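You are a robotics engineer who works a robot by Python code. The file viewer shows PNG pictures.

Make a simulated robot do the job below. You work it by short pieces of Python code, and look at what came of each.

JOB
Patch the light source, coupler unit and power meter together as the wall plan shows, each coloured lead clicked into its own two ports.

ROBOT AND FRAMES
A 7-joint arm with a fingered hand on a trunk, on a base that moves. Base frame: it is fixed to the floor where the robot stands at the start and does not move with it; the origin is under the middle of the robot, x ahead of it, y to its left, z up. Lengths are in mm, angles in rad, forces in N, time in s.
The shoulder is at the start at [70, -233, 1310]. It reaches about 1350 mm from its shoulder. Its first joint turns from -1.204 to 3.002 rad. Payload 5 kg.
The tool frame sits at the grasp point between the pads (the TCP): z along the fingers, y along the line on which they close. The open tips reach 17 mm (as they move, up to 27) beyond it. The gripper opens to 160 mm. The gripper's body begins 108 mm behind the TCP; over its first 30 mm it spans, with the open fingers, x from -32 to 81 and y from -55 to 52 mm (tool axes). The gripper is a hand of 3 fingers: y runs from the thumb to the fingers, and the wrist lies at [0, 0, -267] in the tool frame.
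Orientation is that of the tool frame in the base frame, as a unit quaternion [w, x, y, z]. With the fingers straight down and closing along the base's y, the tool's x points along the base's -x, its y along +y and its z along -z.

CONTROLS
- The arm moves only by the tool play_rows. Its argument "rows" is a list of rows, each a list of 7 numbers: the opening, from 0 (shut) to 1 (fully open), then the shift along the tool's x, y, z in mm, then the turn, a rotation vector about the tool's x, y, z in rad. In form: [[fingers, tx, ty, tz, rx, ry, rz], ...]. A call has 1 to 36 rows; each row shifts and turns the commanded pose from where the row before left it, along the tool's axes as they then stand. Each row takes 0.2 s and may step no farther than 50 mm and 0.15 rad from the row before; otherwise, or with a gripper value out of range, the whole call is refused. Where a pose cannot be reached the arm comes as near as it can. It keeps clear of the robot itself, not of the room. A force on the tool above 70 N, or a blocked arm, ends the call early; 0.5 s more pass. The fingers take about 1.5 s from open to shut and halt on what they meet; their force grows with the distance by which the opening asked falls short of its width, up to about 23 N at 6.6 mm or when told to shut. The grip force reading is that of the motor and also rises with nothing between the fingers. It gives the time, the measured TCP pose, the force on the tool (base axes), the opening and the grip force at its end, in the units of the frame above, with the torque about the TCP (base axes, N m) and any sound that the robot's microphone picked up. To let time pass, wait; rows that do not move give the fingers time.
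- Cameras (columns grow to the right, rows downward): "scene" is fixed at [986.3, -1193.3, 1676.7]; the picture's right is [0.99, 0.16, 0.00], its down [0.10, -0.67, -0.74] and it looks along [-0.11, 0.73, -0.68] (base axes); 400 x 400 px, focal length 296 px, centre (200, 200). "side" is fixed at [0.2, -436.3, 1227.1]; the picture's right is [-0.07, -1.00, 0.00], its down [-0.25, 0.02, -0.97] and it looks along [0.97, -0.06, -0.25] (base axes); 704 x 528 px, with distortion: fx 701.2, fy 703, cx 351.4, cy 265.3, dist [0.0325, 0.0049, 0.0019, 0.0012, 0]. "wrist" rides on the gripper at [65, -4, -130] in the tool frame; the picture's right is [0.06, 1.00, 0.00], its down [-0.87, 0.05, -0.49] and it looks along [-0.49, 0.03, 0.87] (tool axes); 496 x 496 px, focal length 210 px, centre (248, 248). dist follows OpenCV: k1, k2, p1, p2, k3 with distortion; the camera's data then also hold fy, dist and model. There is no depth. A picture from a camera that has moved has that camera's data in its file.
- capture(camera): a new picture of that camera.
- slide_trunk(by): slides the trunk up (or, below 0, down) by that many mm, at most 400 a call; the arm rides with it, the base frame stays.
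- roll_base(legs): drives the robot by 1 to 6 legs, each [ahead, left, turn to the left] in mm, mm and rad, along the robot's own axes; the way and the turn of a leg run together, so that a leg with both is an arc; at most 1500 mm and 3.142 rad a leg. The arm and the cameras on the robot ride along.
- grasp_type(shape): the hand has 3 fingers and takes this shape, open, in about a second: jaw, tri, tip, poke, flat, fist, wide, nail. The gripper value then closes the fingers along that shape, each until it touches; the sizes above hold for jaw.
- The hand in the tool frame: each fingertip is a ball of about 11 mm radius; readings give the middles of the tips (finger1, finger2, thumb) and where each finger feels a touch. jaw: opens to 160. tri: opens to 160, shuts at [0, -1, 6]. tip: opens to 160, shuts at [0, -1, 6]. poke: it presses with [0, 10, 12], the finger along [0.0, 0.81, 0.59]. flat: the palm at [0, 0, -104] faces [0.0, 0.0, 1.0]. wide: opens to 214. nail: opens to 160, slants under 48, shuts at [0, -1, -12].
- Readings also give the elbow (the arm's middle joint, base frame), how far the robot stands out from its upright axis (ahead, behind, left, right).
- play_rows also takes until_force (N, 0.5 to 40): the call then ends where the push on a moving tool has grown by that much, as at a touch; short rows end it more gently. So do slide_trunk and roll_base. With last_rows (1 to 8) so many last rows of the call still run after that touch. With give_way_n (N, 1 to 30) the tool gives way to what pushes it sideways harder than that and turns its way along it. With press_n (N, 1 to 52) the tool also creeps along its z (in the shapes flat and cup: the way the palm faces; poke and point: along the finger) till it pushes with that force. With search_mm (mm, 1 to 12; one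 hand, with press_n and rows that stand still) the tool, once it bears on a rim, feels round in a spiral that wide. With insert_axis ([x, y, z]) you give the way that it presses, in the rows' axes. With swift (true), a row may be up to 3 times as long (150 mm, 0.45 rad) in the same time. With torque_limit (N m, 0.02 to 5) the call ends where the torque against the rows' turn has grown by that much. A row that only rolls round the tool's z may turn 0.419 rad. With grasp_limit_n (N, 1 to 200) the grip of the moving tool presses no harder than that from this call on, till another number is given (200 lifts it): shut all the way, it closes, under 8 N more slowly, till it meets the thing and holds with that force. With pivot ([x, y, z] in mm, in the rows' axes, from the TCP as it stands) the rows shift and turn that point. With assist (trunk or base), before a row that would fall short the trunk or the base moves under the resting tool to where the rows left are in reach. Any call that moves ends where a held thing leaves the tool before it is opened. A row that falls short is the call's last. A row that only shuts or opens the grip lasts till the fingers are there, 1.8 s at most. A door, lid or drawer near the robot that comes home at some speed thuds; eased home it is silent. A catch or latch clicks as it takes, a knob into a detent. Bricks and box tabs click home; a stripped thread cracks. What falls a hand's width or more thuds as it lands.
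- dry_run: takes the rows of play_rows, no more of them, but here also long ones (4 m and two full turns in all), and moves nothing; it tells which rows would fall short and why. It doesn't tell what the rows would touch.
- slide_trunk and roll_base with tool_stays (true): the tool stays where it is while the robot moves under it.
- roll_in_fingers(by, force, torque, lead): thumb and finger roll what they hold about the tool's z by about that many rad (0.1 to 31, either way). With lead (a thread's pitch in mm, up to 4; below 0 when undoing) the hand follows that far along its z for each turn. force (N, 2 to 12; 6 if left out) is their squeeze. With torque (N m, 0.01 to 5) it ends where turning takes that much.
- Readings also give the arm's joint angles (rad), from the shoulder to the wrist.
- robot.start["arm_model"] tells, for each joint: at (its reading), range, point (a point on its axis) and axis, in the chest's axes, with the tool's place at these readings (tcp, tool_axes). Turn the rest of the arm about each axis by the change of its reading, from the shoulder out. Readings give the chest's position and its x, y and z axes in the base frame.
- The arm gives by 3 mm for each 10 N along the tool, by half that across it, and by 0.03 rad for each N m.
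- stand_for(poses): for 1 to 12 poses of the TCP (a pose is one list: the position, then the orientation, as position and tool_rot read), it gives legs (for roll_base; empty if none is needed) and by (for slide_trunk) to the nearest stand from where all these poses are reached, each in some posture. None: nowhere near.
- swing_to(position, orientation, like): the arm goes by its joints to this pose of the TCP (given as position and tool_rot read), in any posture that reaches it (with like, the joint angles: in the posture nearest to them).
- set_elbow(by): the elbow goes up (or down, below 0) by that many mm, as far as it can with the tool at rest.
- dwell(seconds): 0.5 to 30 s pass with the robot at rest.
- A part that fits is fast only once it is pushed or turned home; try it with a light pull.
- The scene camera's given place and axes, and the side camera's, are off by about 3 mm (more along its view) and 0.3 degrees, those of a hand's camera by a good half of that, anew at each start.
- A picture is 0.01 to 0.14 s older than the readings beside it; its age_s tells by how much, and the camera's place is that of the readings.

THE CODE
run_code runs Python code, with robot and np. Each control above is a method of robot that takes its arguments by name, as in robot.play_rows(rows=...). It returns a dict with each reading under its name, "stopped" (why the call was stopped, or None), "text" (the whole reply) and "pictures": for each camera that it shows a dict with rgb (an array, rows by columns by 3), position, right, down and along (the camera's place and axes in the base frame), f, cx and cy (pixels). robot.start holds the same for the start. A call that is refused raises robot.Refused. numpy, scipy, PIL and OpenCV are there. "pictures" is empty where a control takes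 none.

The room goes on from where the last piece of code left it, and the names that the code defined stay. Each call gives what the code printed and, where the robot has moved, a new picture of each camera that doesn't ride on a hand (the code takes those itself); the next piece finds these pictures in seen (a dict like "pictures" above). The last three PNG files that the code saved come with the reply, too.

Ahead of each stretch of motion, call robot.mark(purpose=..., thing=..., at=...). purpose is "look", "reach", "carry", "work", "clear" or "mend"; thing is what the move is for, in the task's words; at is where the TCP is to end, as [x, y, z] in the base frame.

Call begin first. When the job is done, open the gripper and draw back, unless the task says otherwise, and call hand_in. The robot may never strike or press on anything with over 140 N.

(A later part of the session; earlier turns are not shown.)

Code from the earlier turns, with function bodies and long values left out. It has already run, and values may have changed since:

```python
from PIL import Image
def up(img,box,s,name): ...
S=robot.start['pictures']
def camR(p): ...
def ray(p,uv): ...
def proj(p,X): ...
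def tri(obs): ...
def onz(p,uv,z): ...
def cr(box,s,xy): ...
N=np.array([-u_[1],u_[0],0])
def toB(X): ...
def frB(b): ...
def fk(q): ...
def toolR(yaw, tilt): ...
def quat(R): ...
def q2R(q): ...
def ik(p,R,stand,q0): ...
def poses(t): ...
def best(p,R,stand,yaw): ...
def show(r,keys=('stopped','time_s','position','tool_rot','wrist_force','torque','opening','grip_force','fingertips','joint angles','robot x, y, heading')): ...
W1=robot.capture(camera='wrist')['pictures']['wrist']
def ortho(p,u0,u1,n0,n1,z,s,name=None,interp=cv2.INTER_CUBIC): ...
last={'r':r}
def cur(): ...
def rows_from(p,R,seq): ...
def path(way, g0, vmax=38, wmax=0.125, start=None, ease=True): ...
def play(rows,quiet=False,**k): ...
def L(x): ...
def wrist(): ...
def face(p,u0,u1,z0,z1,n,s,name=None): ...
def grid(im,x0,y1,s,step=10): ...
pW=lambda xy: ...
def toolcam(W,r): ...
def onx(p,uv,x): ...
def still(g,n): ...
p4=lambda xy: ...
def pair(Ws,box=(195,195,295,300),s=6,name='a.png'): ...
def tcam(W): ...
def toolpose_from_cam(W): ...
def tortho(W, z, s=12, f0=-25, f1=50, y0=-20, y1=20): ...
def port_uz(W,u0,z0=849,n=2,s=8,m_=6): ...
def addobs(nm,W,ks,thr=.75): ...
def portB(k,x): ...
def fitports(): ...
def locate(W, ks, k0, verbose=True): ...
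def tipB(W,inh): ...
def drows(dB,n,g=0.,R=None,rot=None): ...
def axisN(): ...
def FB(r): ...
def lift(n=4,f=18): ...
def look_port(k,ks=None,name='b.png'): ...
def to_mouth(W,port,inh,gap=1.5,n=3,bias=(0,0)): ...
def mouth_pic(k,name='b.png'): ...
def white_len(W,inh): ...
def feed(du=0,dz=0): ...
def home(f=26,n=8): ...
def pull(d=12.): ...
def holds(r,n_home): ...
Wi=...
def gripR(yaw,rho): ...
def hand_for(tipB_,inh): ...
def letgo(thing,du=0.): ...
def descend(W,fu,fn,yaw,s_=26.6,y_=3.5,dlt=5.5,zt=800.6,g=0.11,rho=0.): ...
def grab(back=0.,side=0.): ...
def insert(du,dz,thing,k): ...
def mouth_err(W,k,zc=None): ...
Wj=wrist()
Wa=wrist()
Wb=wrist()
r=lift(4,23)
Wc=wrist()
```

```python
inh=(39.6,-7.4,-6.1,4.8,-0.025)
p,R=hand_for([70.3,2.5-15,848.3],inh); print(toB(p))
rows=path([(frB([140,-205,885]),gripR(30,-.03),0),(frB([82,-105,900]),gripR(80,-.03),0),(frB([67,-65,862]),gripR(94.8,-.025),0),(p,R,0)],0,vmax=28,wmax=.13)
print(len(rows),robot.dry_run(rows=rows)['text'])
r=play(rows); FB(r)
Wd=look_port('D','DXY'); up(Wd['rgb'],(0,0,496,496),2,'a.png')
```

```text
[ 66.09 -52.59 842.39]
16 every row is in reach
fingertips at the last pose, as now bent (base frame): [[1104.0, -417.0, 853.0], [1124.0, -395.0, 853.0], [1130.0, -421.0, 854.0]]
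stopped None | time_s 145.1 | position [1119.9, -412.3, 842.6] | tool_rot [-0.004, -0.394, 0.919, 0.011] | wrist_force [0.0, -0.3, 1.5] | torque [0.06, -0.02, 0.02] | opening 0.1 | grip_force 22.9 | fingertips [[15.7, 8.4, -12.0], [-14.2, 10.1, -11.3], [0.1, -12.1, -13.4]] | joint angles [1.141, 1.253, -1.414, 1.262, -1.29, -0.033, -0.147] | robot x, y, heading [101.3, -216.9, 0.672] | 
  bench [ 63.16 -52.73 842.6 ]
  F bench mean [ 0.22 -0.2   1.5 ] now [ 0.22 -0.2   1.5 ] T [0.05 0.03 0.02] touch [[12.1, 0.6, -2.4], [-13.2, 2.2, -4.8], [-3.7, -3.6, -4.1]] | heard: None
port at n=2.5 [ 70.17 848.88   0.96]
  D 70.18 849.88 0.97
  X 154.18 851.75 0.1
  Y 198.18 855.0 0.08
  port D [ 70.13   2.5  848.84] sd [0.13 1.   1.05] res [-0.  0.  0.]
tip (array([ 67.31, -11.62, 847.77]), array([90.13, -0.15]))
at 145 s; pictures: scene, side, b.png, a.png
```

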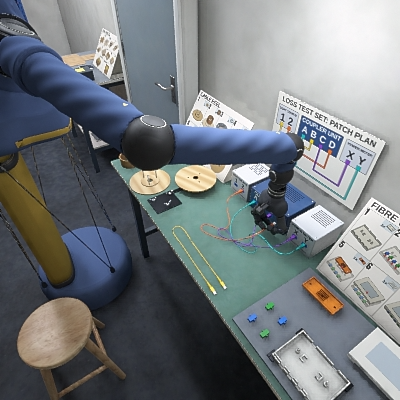

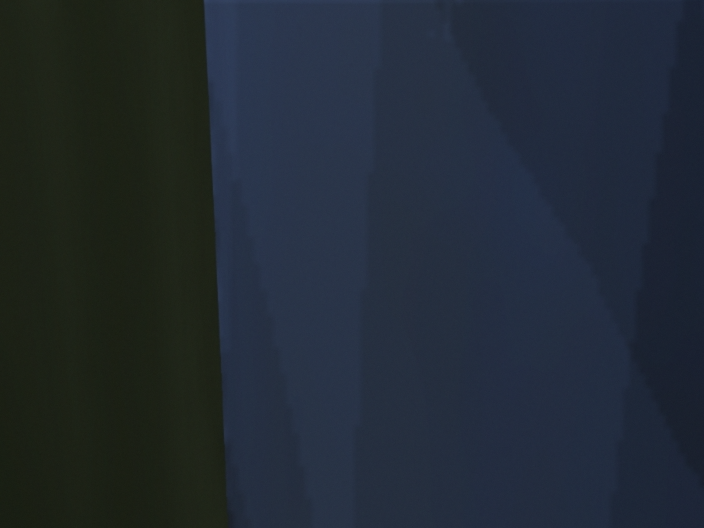

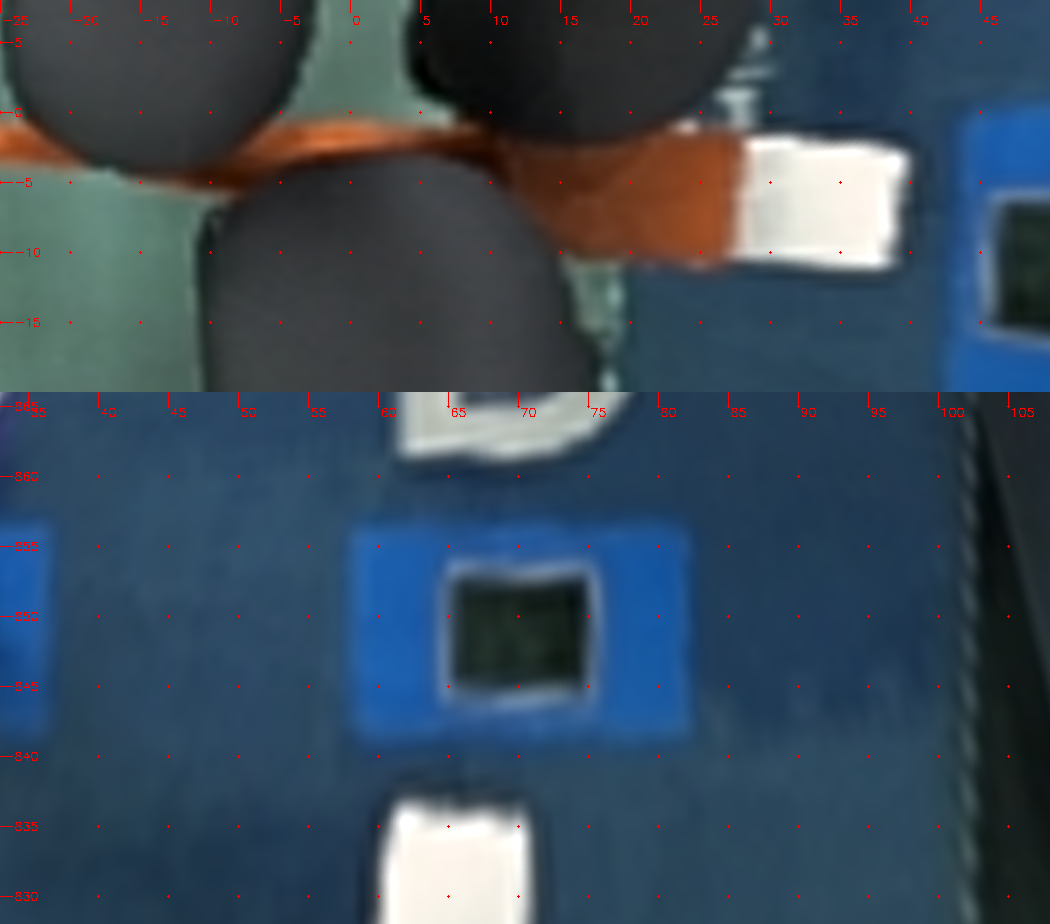

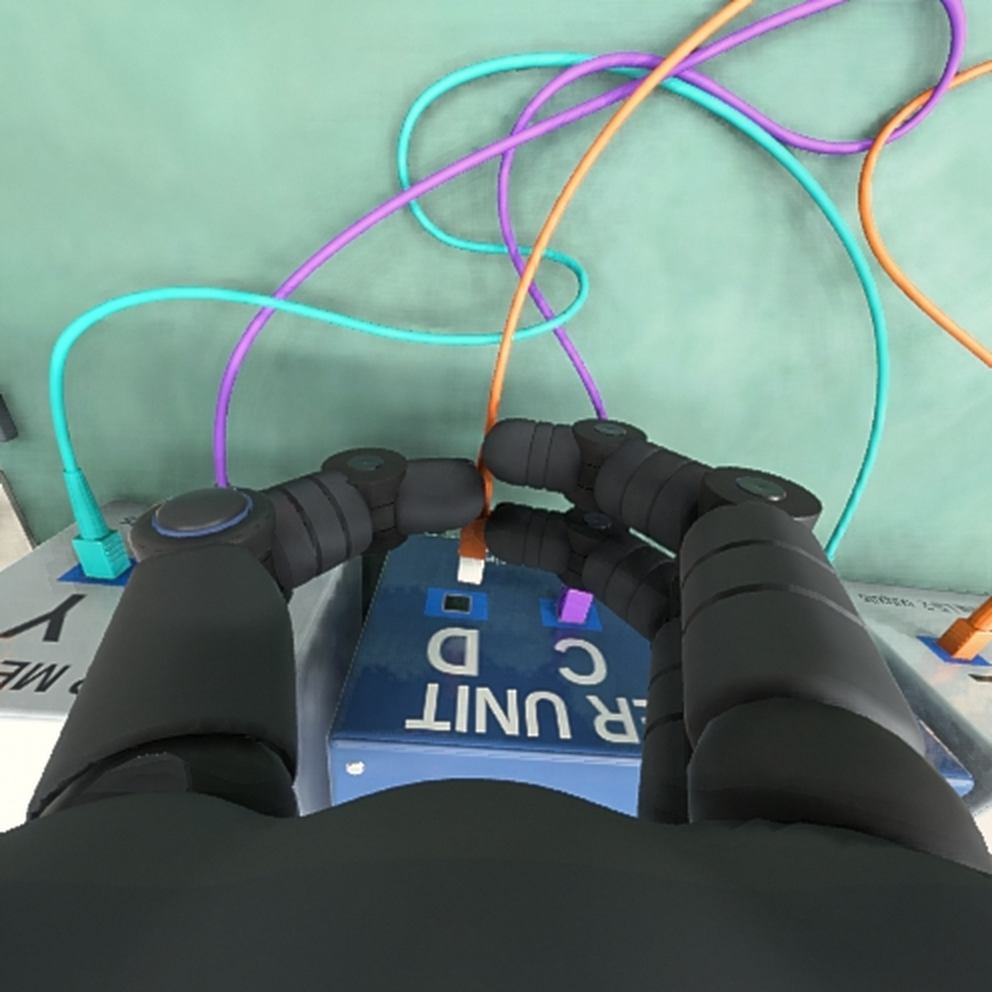

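```python
inh=(39.7,-6.7,-6.1,4.1,-0.015)
r=to_mouth(Wd,(70.15,2.7,848.6),inh,bias=(0.2,0))
We=mouth_pic('D'); du,fw,nw=mouth_err(We,'D')
if abs(du)<1.6 and abs(fw-24)<1 and abs(nw-9)<1.2:
    ok=insert(du*.9,0,'orange lead, second plug, into port D','D')
```

```text
move [ 3.21 12.85  0.74] turn [-0.26 -0.33 -0.83]
stopped None | time_s 146.1 | position [1132.9, -408.5, 842.4] | tool_rot [-0.002, -0.389, 0.921, 0.007] | wrist_force [0.7, 0.3, 0.0] | torque [-0.01, 0.01, -0.01] | opening 0.1 | grip_force 23.1 | fingertips [[15.7, 8.4, -12.0], [-14.2, 10.1, -11.3], [0.1, -12.1, -13.4]] | joint angles [1.131, 1.223, -1.405, 1.213, -1.285, -0.044, -0.159] | robot x, y, heading [101.3, -216.9, 0.67] | 
  bench [ 68.91 -40.47 842.4 ]
  F bench mean [0.24 0.72 0.  ] now [0.24 0.72 0.  ] T [-0.01 -0.   -0.01] touch [[11.7, 1.2, -2.7], [-12.5, 1.9, -4.8], [-3.9, -4.2, -3.8]] | heard: None
tip (array([ 71.37,   0.33, 847.07]), array([90.3 , -0.11]))
nose u 71.25 w 9.2 top z 848.7 | flange u 70.65 w 24.2
  F bench mean [-0.24 -9.79  2.  ] now [-0.24 -9.79  2.  ] T [0.07 0.   0.04] touch [[12.4, 1.6, -2.9], [-13.4, 3.5, -7.0], [-4.1, -3.8, -4.2]] | heard: None
white [  8.2 194.7  28.7  36.8]
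stopped None | time_s 149.5 | position [1143.4, -400.5, 842.5] | tool_rot [-0.006, -0.387, 0.922, 0.008] | wrist_force [-13.3, -11.8, 4.4] | torque [0.26, 0.07, 0.11] | opening 0.1 | grip_force 23.1 | fingertips [[14.8, 8.0, -10.7], [-14.2, 10.1, -11.3], [0.1, -12.1, -13.4]] | joint angles [1.143, 1.19, -1.403, 1.161, -1.3, -0.038, -0.175] | robot x, y, heading [101.4, -216.9, 0.672] | 
  bench [ 69.85 -27.3  842.5 ]
  F bench mean [ -0.53 -19.62   4.17] now [  0.05 -17.78   4.4 ] T [0.12 0.24 0.11] touch [[12.8, 0.4, -1.8], [-13.9, 2.7, -7.7], [-3.2, -4.1, -4.1]] | heard: snap
stopped None | time_s 150.8 | position [1140.9, -399.2, 844.0] | tool_rot [-0.002, -0.386, 0.923, 0.009] | wrist_force [10.2, 6.9, 0.7] | torque [0.03, 0.11, -0.04] | opening 0.1 | grip_force 22.9 | fingertips [[14.8, 8.0, -10.7], [-14.2, 10.1, -11.3], [0.0, -11.4, -11.4]] | joint angles [1.136, 1.208, -1.396, 1.19, -1.295, -0.044, -0.159] | robot x, y, heading [101.4, -216.8, 0.672] | 
  bench [ 67.22 -28.31 844.  ]
  F bench mean [ 1.93 12.69  1.42] now [ 1.57 12.21  0.7 ] T [-0.06  0.1  -0.04] touch [[11.9, 0.8, -1.1], [-14.5, 2.2, -4.9], [-3.9, -3.9, -2.5]] | heard: None
holds True
at 151 s; pictures: scene, side, b.png, a.png
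```

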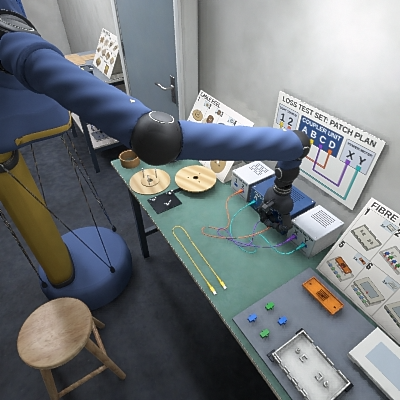

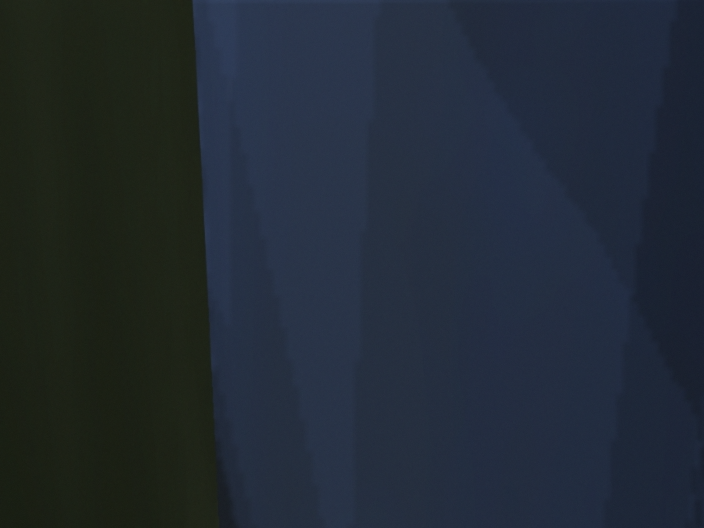

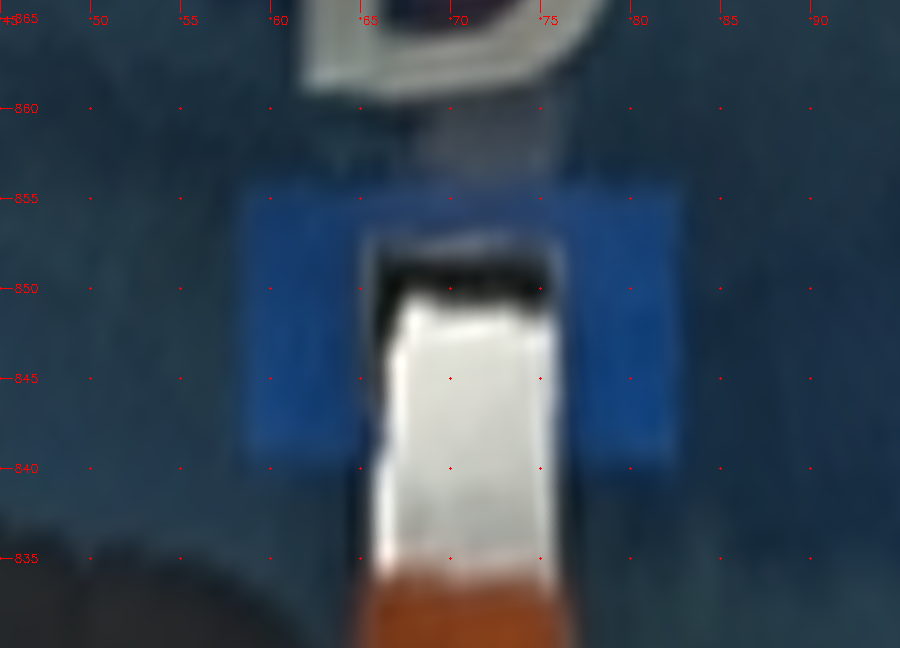

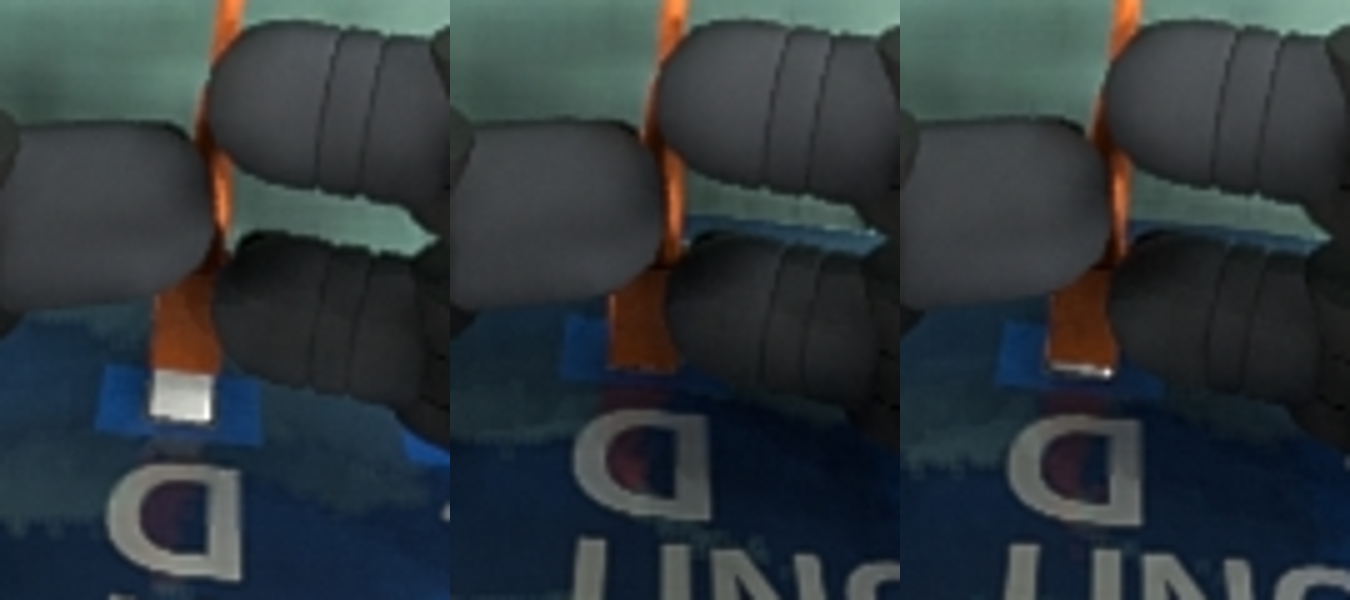

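```python
def pull_light(target=4.5):
    f=-np.array(last['r']['wrist_force'])@N
    return pull((f+target)/2.6)
robot.mark(purpose='work',thing='orange lead, second plug, into port D',at=L(frB([68,-26,843])))
r=play(drows([0,4,0.6],1,rot=[0,0.015,0])+drows([0,5,0],2)+still(0,5),press_n=26,insert_axis=axisN()); FB(r)
Wg=wrist(); nh=toB(cur()[0])[1]
r,Wh=pull_light(); print('holds',holds(r,nh))
pair([Wg,Wh],box=(200,235,290,325),s=8)
```

```text
stopped None | time_s 152.8 | position [1144.1, -397.9, 842.7] | tool_rot [-0.008, -0.384, 0.923, 0.013] | wrist_force [-20.9, -13.9, 3.6] | torque [0.12, -0.05, 0.0] | opening 0.1 | grip_force 22.8 | fingertips [[14.8, 7.6, -10.2], [-14.5, 11.4, -10.2], [0.0, -11.4, -11.4]] | joint angles [1.141, 1.182, -1.395, 1.136, -1.309, -0.026, -0.187] | robot x, y, heading [101.3, -216.9, 0.67] | 
  bench [ 68.37 -25.05 842.7 ]
  F bench mean [ -2.38 -28.43   6.76] now [ -3.4  -24.87   3.6 ] T [0.12 0.06 0.  ] touch [[12.0, 0.3, -2.1], [-15.2, 3.1, -7.0], [-4.5, -4.3, -2.3]] | heard: None
stopped None | time_s 154.1 | position [1142.8, -399.4, 843.1] | tool_rot [-0.005, -0.384, 0.923, 0.013] | wrist_force [1.6, -1.0, 3.0] | torque [-0.03, 0.02, -0.11] | opening 0.1 | grip_force 23.0 | fingertips [[14.8, 7.6, -10.2], [-15.4, 9.6, -11.0], [0.0, -11.4, -11.4]] | joint angles [1.136, 1.194, -1.388, 1.161, -1.304, -0.031, -0.173] | robot x, y, heading [101.4, -216.8, 0.672] | 
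  bench [ 68.63 -27.02 843.1 ]
  F bench mean [ 1.72 -0.27  2.79] now [1.81 0.54 3.  ] T [-0.03 -0.01 -0.11] touch [[13.2, 1.3, -0.8], [-13.7, 2.9, -6.2], [-3.8, -3.4, -3.4]] | heard: None
holds False
at 154 s; pictures: scene, side, a.png
```

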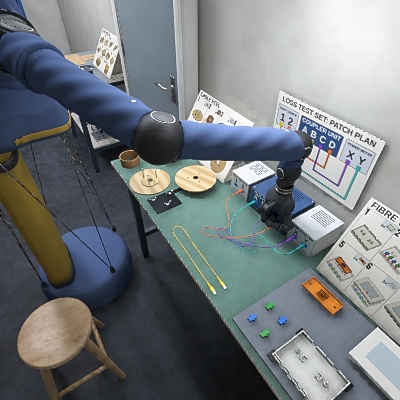

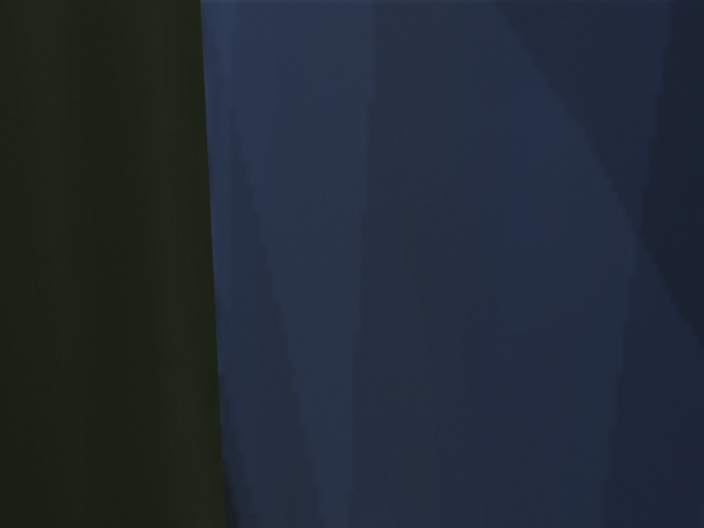

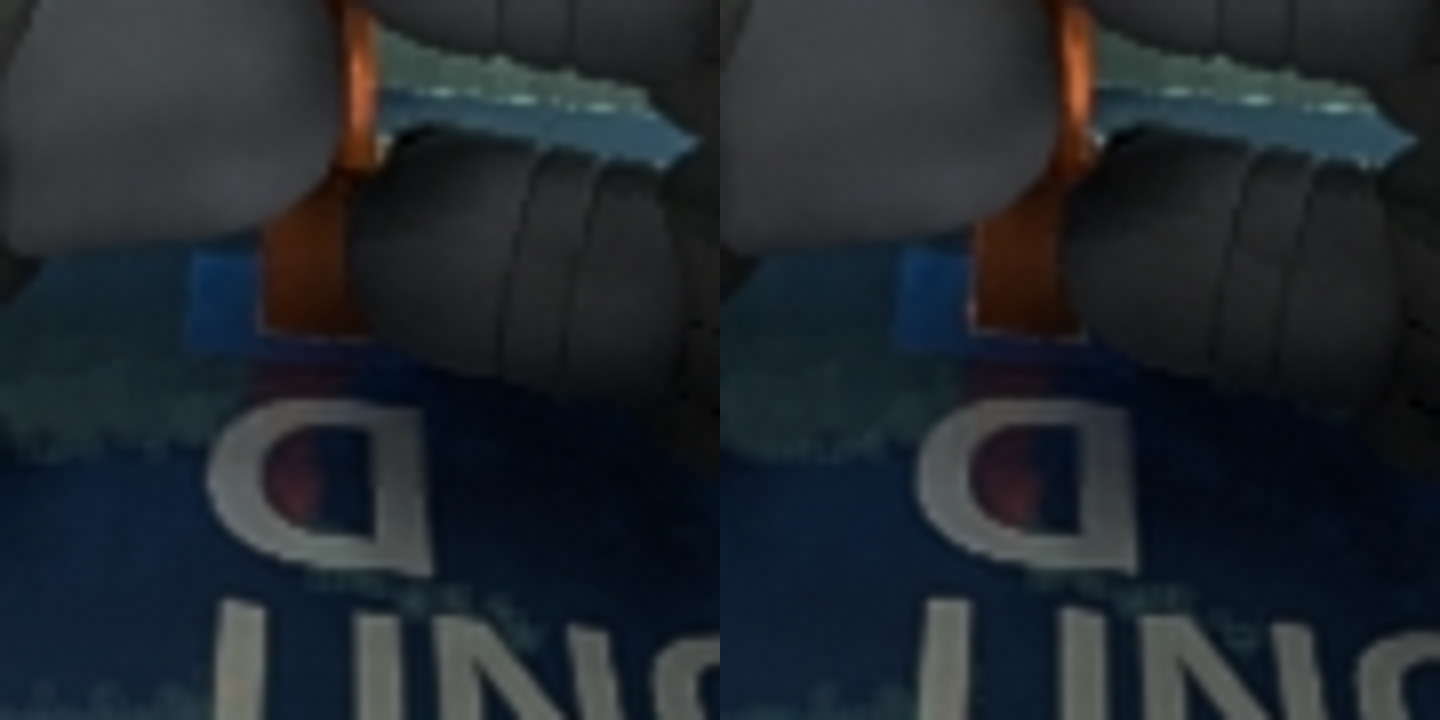

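```python
r=play(drows([0,-2.0,0.6],1)+still(0,2)); FB(r); Wh=wrist()
pair([Wg,Wh],box=(200,235,290,325),s=8)
```

```text
stopped None | time_s 154.9 | position [1142.4, -399.4, 843.4] | tool_rot [-0.005, -0.385, 0.923, 0.013] | wrist_force [6.8, 3.9, 1.9] | torque [-0.03, 0.06, -0.06] | opening 0.1 | grip_force 23.0 | fingertips [[14.8, 7.6, -10.2], [-15.4, 9.6, -11.0], [0.0, -11.4, -11.4]] | joint angles [1.136, 1.197, -1.388, 1.164, -1.304, -0.031, -0.173] | robot x, y, heading [101.3, -216.9, 0.672] | 
  bench [ 68.37 -27.32 843.4 ]
  F bench mean [1.21 6.24 0.22] now [1.57 7.68 1.9 ] T [-0.06  0.02 -0.06] touch [[13.2, 0.8, -1.5], [-13.4, 3.2, -5.8], [-3.8, -3.4, -3.5]] | heard: None
at 155 s; pictures: scene, side, a.png
```

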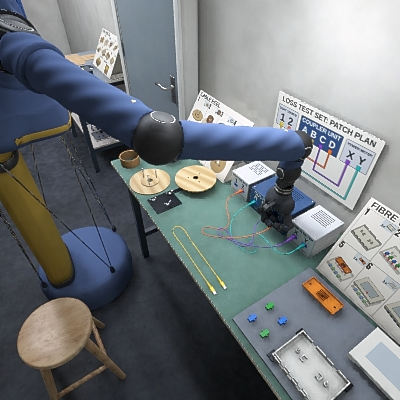

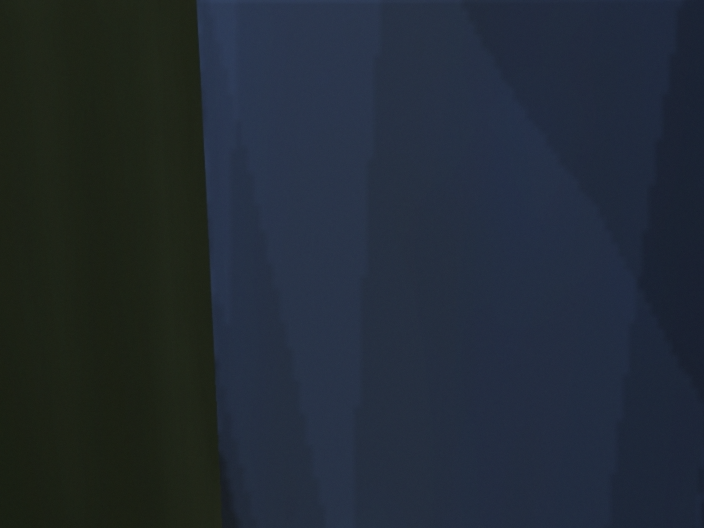

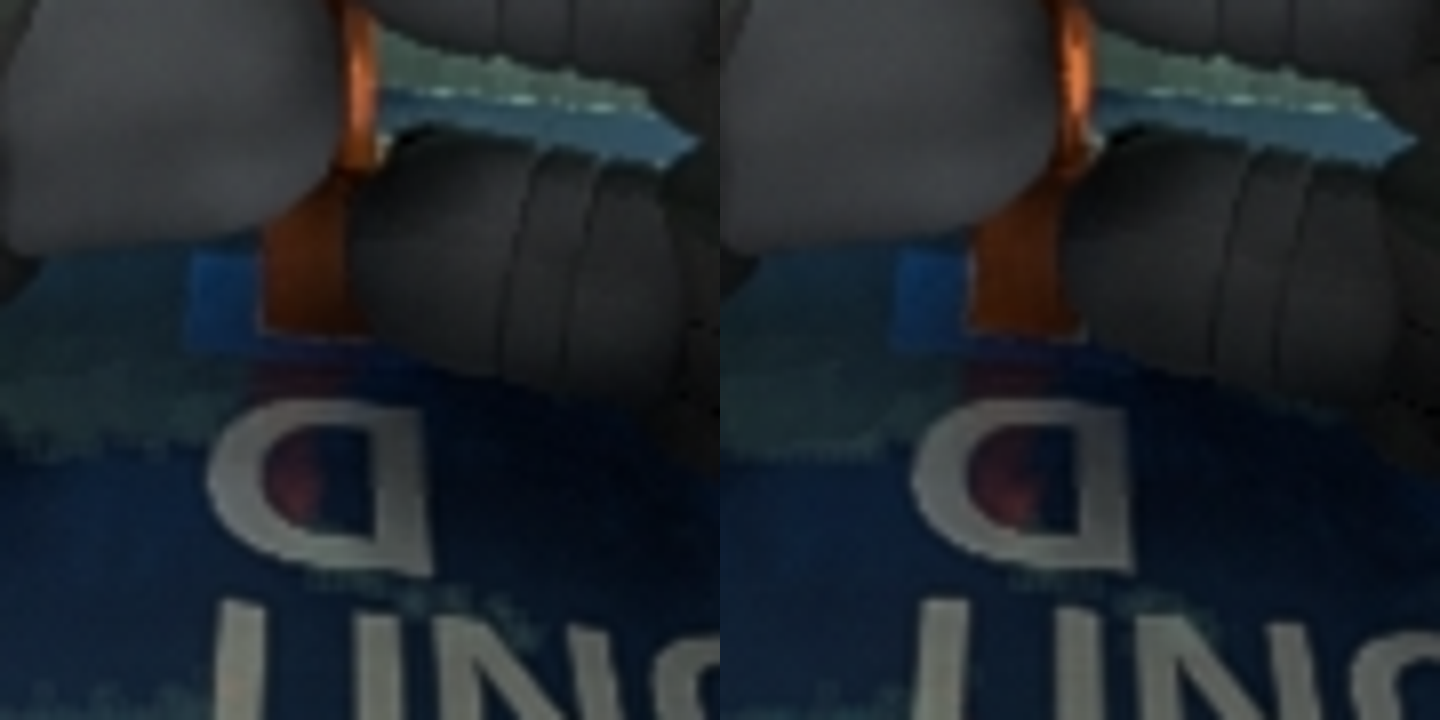

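```python
r=letgo('orange lead, second plug',0.7)
Wk=wrist(); up(Wk['rgb'],(130,190,370,330),4,'c.png')
robot.mark(purpose='reach',thing='yellow lead, first plug',at=L(frB([133,-314,799])))
rows=path([(frB([78,-100,915]),toolR(74,0),0.095),(frB([120,-270,885]),gripR(16,.02),0.095),(frB([133,-314,836]),gripR(3,.03),0.095)],0.09,vmax=42)
print(len(rows),robot.dry_run(rows=rows)['text']); r=play(rows)
Wj=wrist(); up(Wj['rgb'],(0,0,496,496),2,'a.png')
Image.fromarray(grid(ortho(Wj,90,190,-350,-285,810.5,10),90,-285,10)).save('b.png')
```

```text
F bench mean [-0.31  0.41  0.1 ] now [-0.31  0.41  0.1 ] T [-0.01 -0.01  0.01] touch None | heard: None
14 every row is in reach
fingertips at the last pose, as now bent (base frame): [[972.0, -613.0, 845.0], [993.0, -634.0, 846.0], [956.0, -649.0, 848.0]]
stopped None | time_s 161.7 | position [968.8, -638.4, 835.0] | tool_rot [-0.007, 0.385, 0.923, -0.011] | wrist_force [0.0, -0.1, 0.9] | torque [0.04, -0.03, 0.05] | opening 13.9 | grip_force 0.0 | fingertips [[15.0, 18.1, -11.2], [-14.8, 17.6, -11.7], [-0.1, -18.5, -13.0]] | joint angles [0.859, 1.649, -1.428, 1.59, -1.028, 0.033, 1.419] | robot x, y, heading [101.3, -216.9, 0.67] | 
  bench [ 132.78 -315.61  835.  ]
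at 162 s; pictures: scene, side, c.png, a.png, b.png
```

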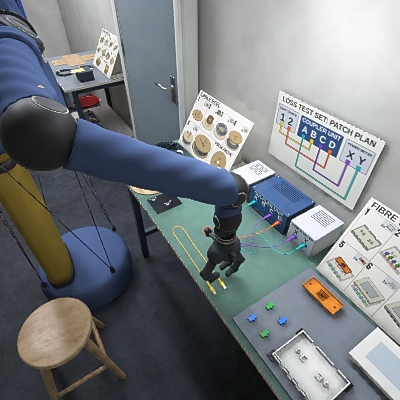

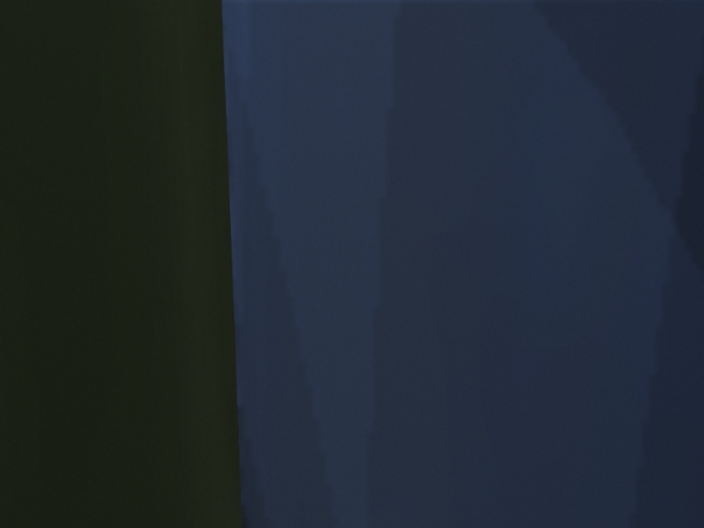

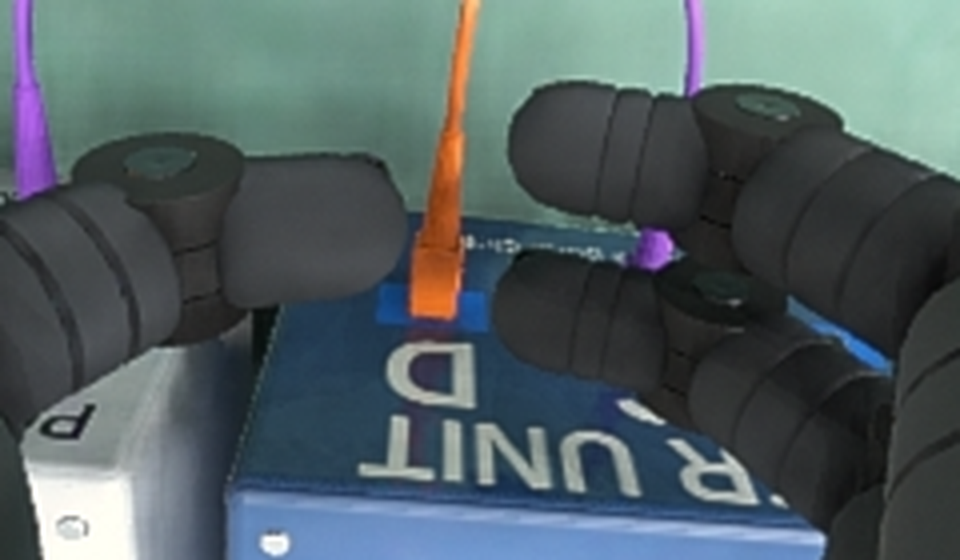

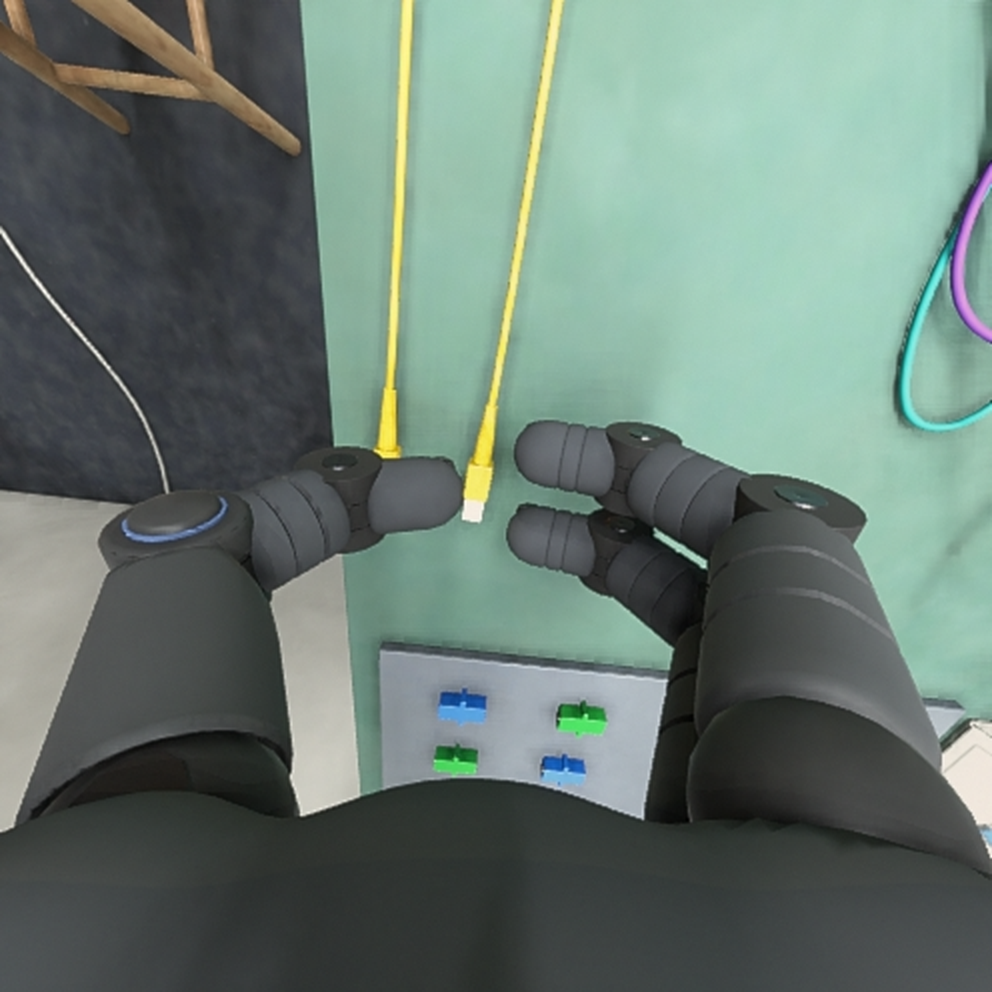

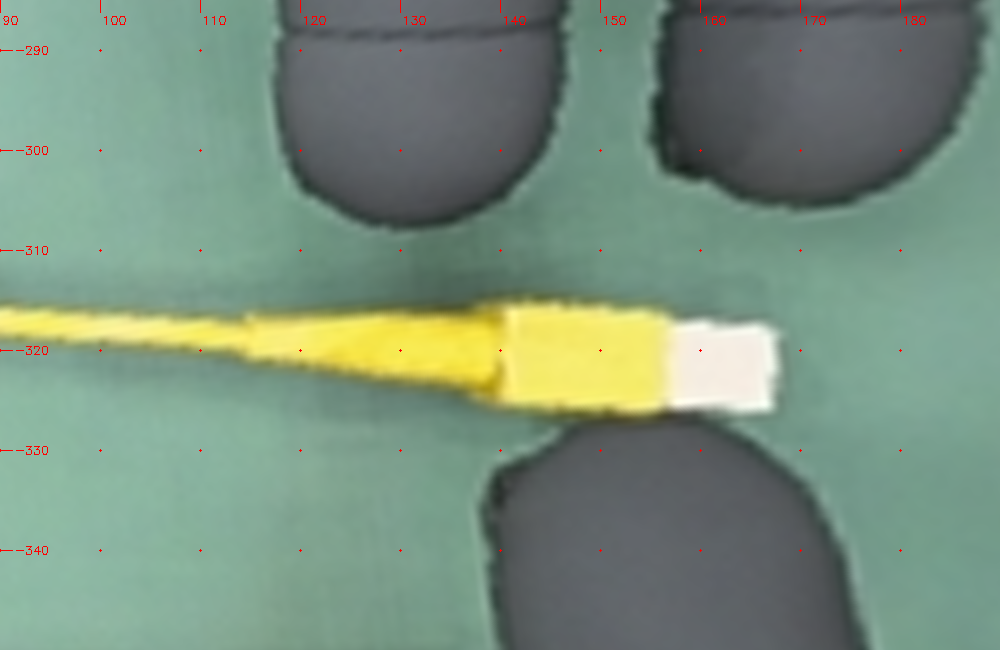

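```python
X,e=tri([(W1,np.array((693,466))/2),(S['scene'],cr((160,150),6,(212,164))),(Wi,np.array((603,738))/2)]); print('disc centre',toB(X),e)
print('rim',[toB(onz(W1,np.array(q)/2,X[2])).round() for q in [(638,480),(660,420),(650,515)]])
X,e=tri([(W1,np.array((636,531))/2),(S['scene'],cr((160,150),6,(383,197))),(Wi,np.array((470,697))/2)]); print('poster foot',toB(X),e)
X,e=tri([(S['side'],np.array((21,197))),(S['scene'],np.array((636,308))/2.5)]); print('poster top',toB(X),e)
r=descend(Wj,156.7,-321.3,-3.4,s_=26.6,y_=3.6,g=0.088,rho=0.03,zt=801)
Wa=wrist(); Image.fromarray(tortho(Wa,-11,14)).save('a.png'); print(toB(toolpose_from_cam(Wa)[0]))
```

```text
disc centre [-307.32 -126.13  862.84] [array([4.19, 0.96]), array([2.92, 1.5 ]), array([6.25, 0.2 ])]
rim [array([-242., -111.,  863.]), array([-252., -179.,  863.]), array([-263.,  -66.,  863.])]
poster foot [-270.4   -11.86  815.11] [array([-0.08, -0.2 ]), array([-0.23,  0.04]), array([-0.75,  0.38])]
poster top [-280.1   139.3  1066.29] [array([-0.78, -1.12]), array([-0.03,  0.45])]
descend by [ -1.31  -1.   -34.09]
  F bench mean [-0.57  0.11  0.  ] now [-0.57  0.11  0.  ] T [-0.03 -0.03  0.01] touch None | heard: None
stopped None | time_s 163.8 | position [967.4, -637.6, 798.7] | tool_rot [-0.006, 0.394, 0.919, -0.016] | wrist_force [-0.4, 0.5, 3.6] | torque [0.03, 0.01, -0.03] | opening 14.3 | grip_force 0.0 | fingertips [[14.8, 17.7, -11.8], [-14.8, 17.6, -11.7], [-0.1, -18.5, -13.0]] | joint angles [0.822, 1.609, -1.452, 1.555, -0.972, 0.023, 1.438] | robot x, y, heading [101.3, -216.9, 0.67] | 
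  bench [ 131.25 -316.13  798.7 ]
  F bench mean [-0.39  0.15  1.42] now [-0.64  0.03  3.6 ] T [ 0.01  0.03 -0.03] touch [[14.6, 18.0, -1.7], [-16.0, 17.8, -0.7], [-1.3, -41.5, -6.4]] | heard: None
[ 130.33 -316.04  798.16]
at 164 s; pictures: scene, side, a.png
```

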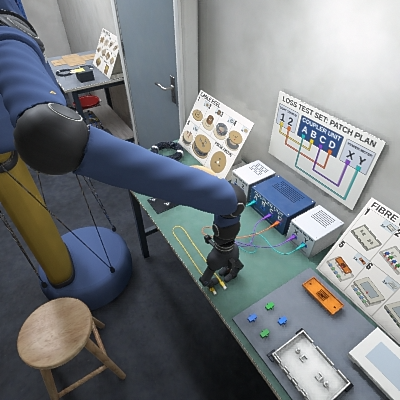

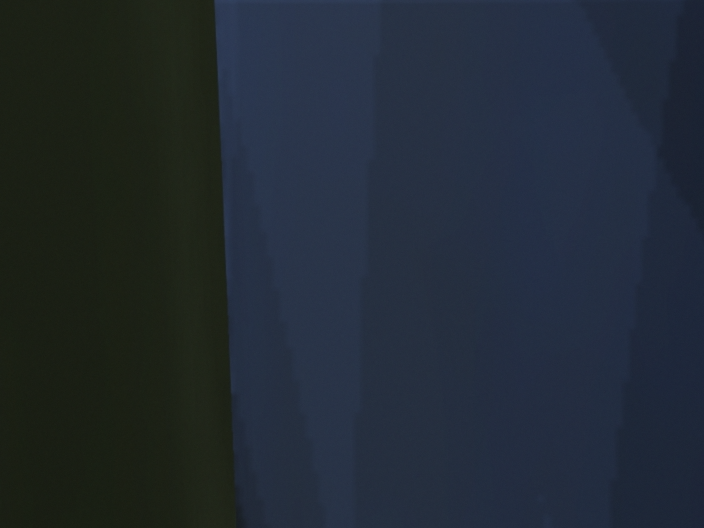

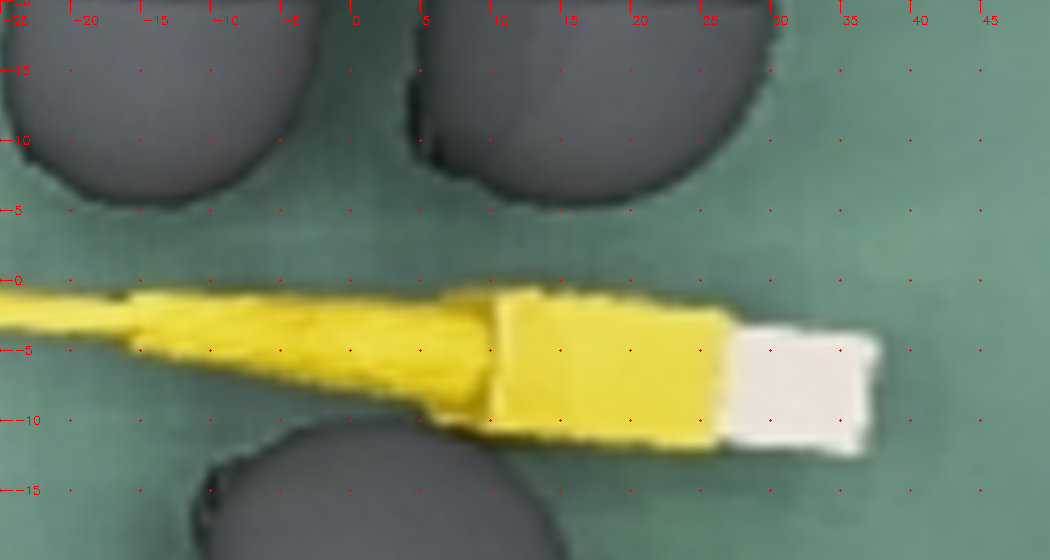

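```python
r=grab(); Wb=wrist()
robot.mark(purpose='carry',thing='yellow lead, first plug, to port 1',at=L(frB([-200,-38,842.5])))
r=lift(4,23)
Wc=wrist(); Image.fromarray(np.vstack([tortho(Wb,-11,14),tortho(Wc,-11,14)])).save('a.png')
X,e=tri([(S['side'],np.array((66,416.5))),(S['scene'],cr((160,150),6,(212,164))),(Wi,np.array((603,738))/2)]); print('disc centre',toB(X),e)
print('rim',[toB(onz(W1,np.array(q)/2,X[2])).round() for q in [(638,480),(660,420),(650,515)]])
Image.fromarray(grid(ortho(W1,-460,-140,-240,30,X[2],3),-460,30,3,20)).save('b.png')
```

```text
stopped None | time_s 166.0 | position [968.1, -636.7, 798.1] | tool_rot [-0.006, 0.394, 0.919, -0.016] | wrist_force [-0.6, 0.2, 2.6] | torque [-0.05, -0.01, 0.02] | opening 2.2 | grip_force 5.2 | fingertips [[15.4, 10.4, -13.1], [-15.2, 10.1, -12.6], [0.0, -13.0, -13.3]] | joint angles [0.822, 1.607, -1.45, 1.553, -0.974, 0.023, 1.438] | robot x, y, heading [101.3, -216.9, 0.67] | 
  bench [ 131.04 -315.01  798.1 ]
  F bench mean [0.04 0.43 3.24] now [-0.55 -0.32  2.6 ] T [-0.03 -0.04  0.02] touch [[13.7, 3.8, -4.0], [-13.8, 3.0, -9.4], [-3.6, -3.5, -6.5]] | heard: None
stopped None | time_s 167.5 | position [969.4, -636.8, 829.6] | tool_rot [-0.006, 0.394, 0.919, -0.016] | wrist_force [0.5, 0.3, 0.8] | torque [0.06, -0.01, 0.02] | opening 0.0 | grip_force 19.1 | fingertips [[15.2, 9.4, -11.6], [-15.2, 10.1, -12.6], [0.2, -12.1, -12.7]] | joint angles [0.838, 1.639, -1.415, 1.587, -1.025, 0.024, 1.442] | robot x, y, heading [101.3, -216.9, 0.67] | 
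  bench [ 131.97 -314.1   829.6 ]
  F bench mean [0.11 0.57 0.8 ] now [0.11 0.57 0.8 ] T [0.05 0.04 0.02] touch [[13.1, 1.3, -2.7], [-11.9, 2.4, -6.0], [-3.7, -3.5, -5.4]] | heard: None
disc centre [-350.25 -111.01  834.85] [array([-2.08, -0.91]), array([0.74, 0.26]), array([ 2.13, -0.62])]
rim [array([-252.,  -96.,  835.]), array([-263., -170.,  835.]), array([-276.,  -48.,  835.])]
at 167 s; pictures: scene, side, a.png, b.png
```

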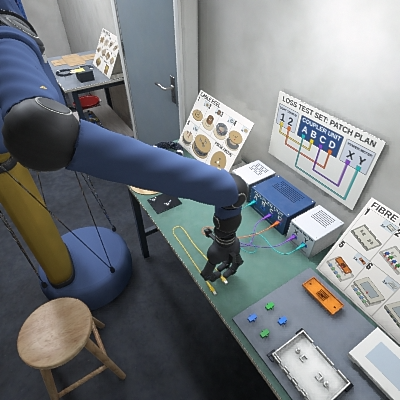

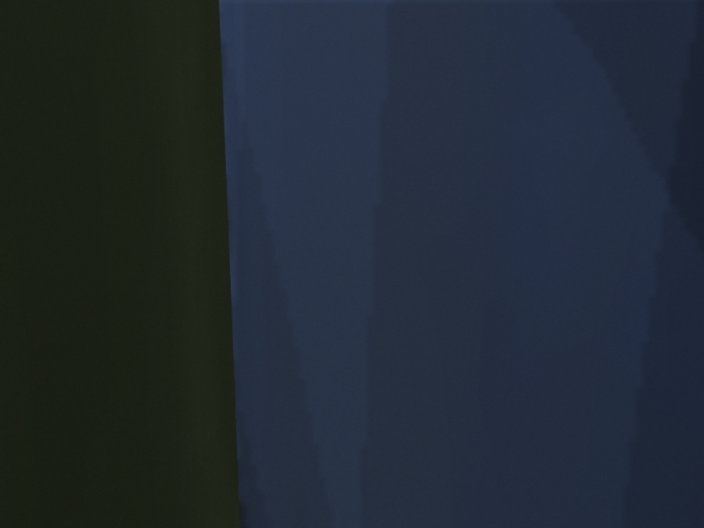

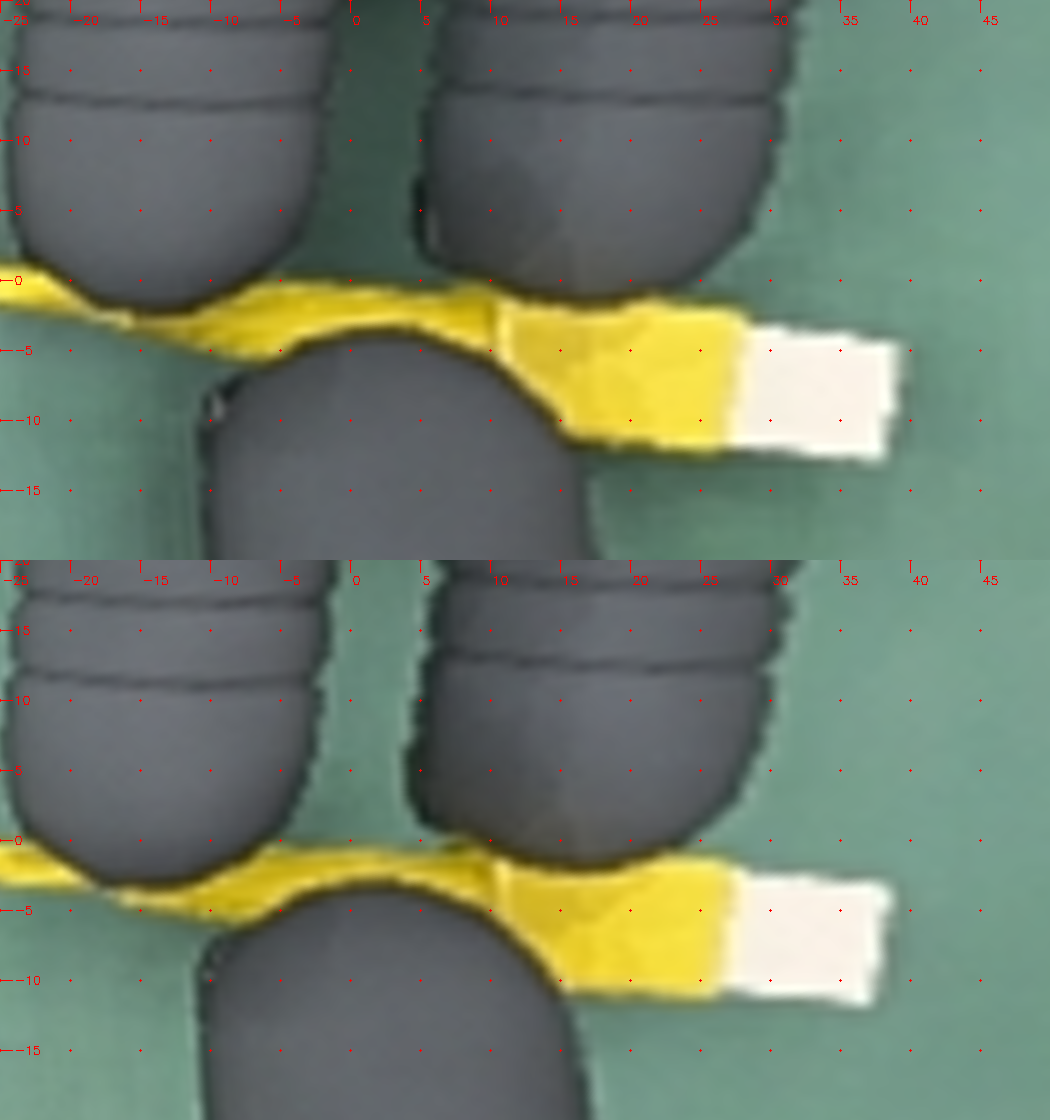

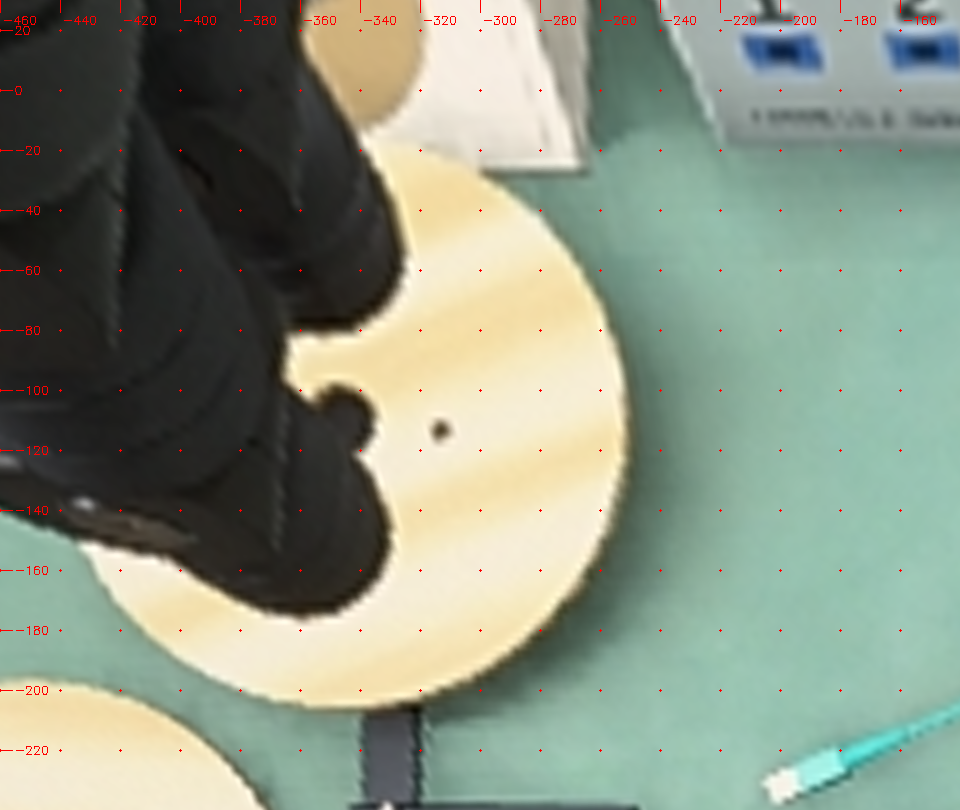

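```python
inh=(38.5,-6.8,-6.3,4.4,0.035)
p,R=hand_for([-196.7,2.5-15,848.3],inh); print(toB(p))
rows=path([(frB([95,-225,885]),gripR(25,.03),0),(frB([-25,-135,910]),gripR(62,.03),0),(frB([-160,-85,890]),gripR(90,.035),0),(frB([-199,-66,856]),gripR(94.4,.035),0),(p,R,0)],0,vmax=32,wmax=.13)
print(len(rows),robot.dry_run(rows=rows)['text'])
r=play(rows); FB(r)
Wd=look_port('1'); up(Wd['rgb'],(0,0,496,496),2,'a.png')
```

```text
[-200.3   -51.39  841.77]
17 every row is in reach
fingertips at the last pose, as now bent (base frame): [[929.0, -217.0, 853.0], [950.0, -194.0, 853.0], [955.0, -221.0, 855.0]]
stopped None | time_s 171.3 | position [947.4, -211.2, 841.7] | tool_rot [0.004, -0.387, 0.922, -0.017] | wrist_force [0.2, -0.4, -0.6] | torque [0.01, 0.0, -0.04] | opening 0.0 | grip_force 23.3 | fingertips [[15.1, 7.5, -12.0], [-15.2, 10.1, -12.6], [0.2, -12.1, -12.7]] | joint angles [1.194, 1.141, -1.524, 1.742, -1.321, -0.239, 0.447] | robot x, y, heading [101.3, -216.9, 0.67] | 
  bench [-201.76  -49.07  841.7 ]
  F bench mean [ 0.43 -0.11 -0.6 ] now [ 0.43 -0.11 -0.6 ] T [ 0.01  0.01 -0.04] touch [[12.0, 1.6, -3.3], [-12.3, 3.9, -4.9], [-4.3, -3.8, -4.1]] | heard: None
port at n=2.5 [-195.7   848.      0.95]
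tip (array([-198.16,   -9.13,  848.36]), array([89.87, -0.19]))
at 171 s; pictures: scene, side, b.png, a.png
```

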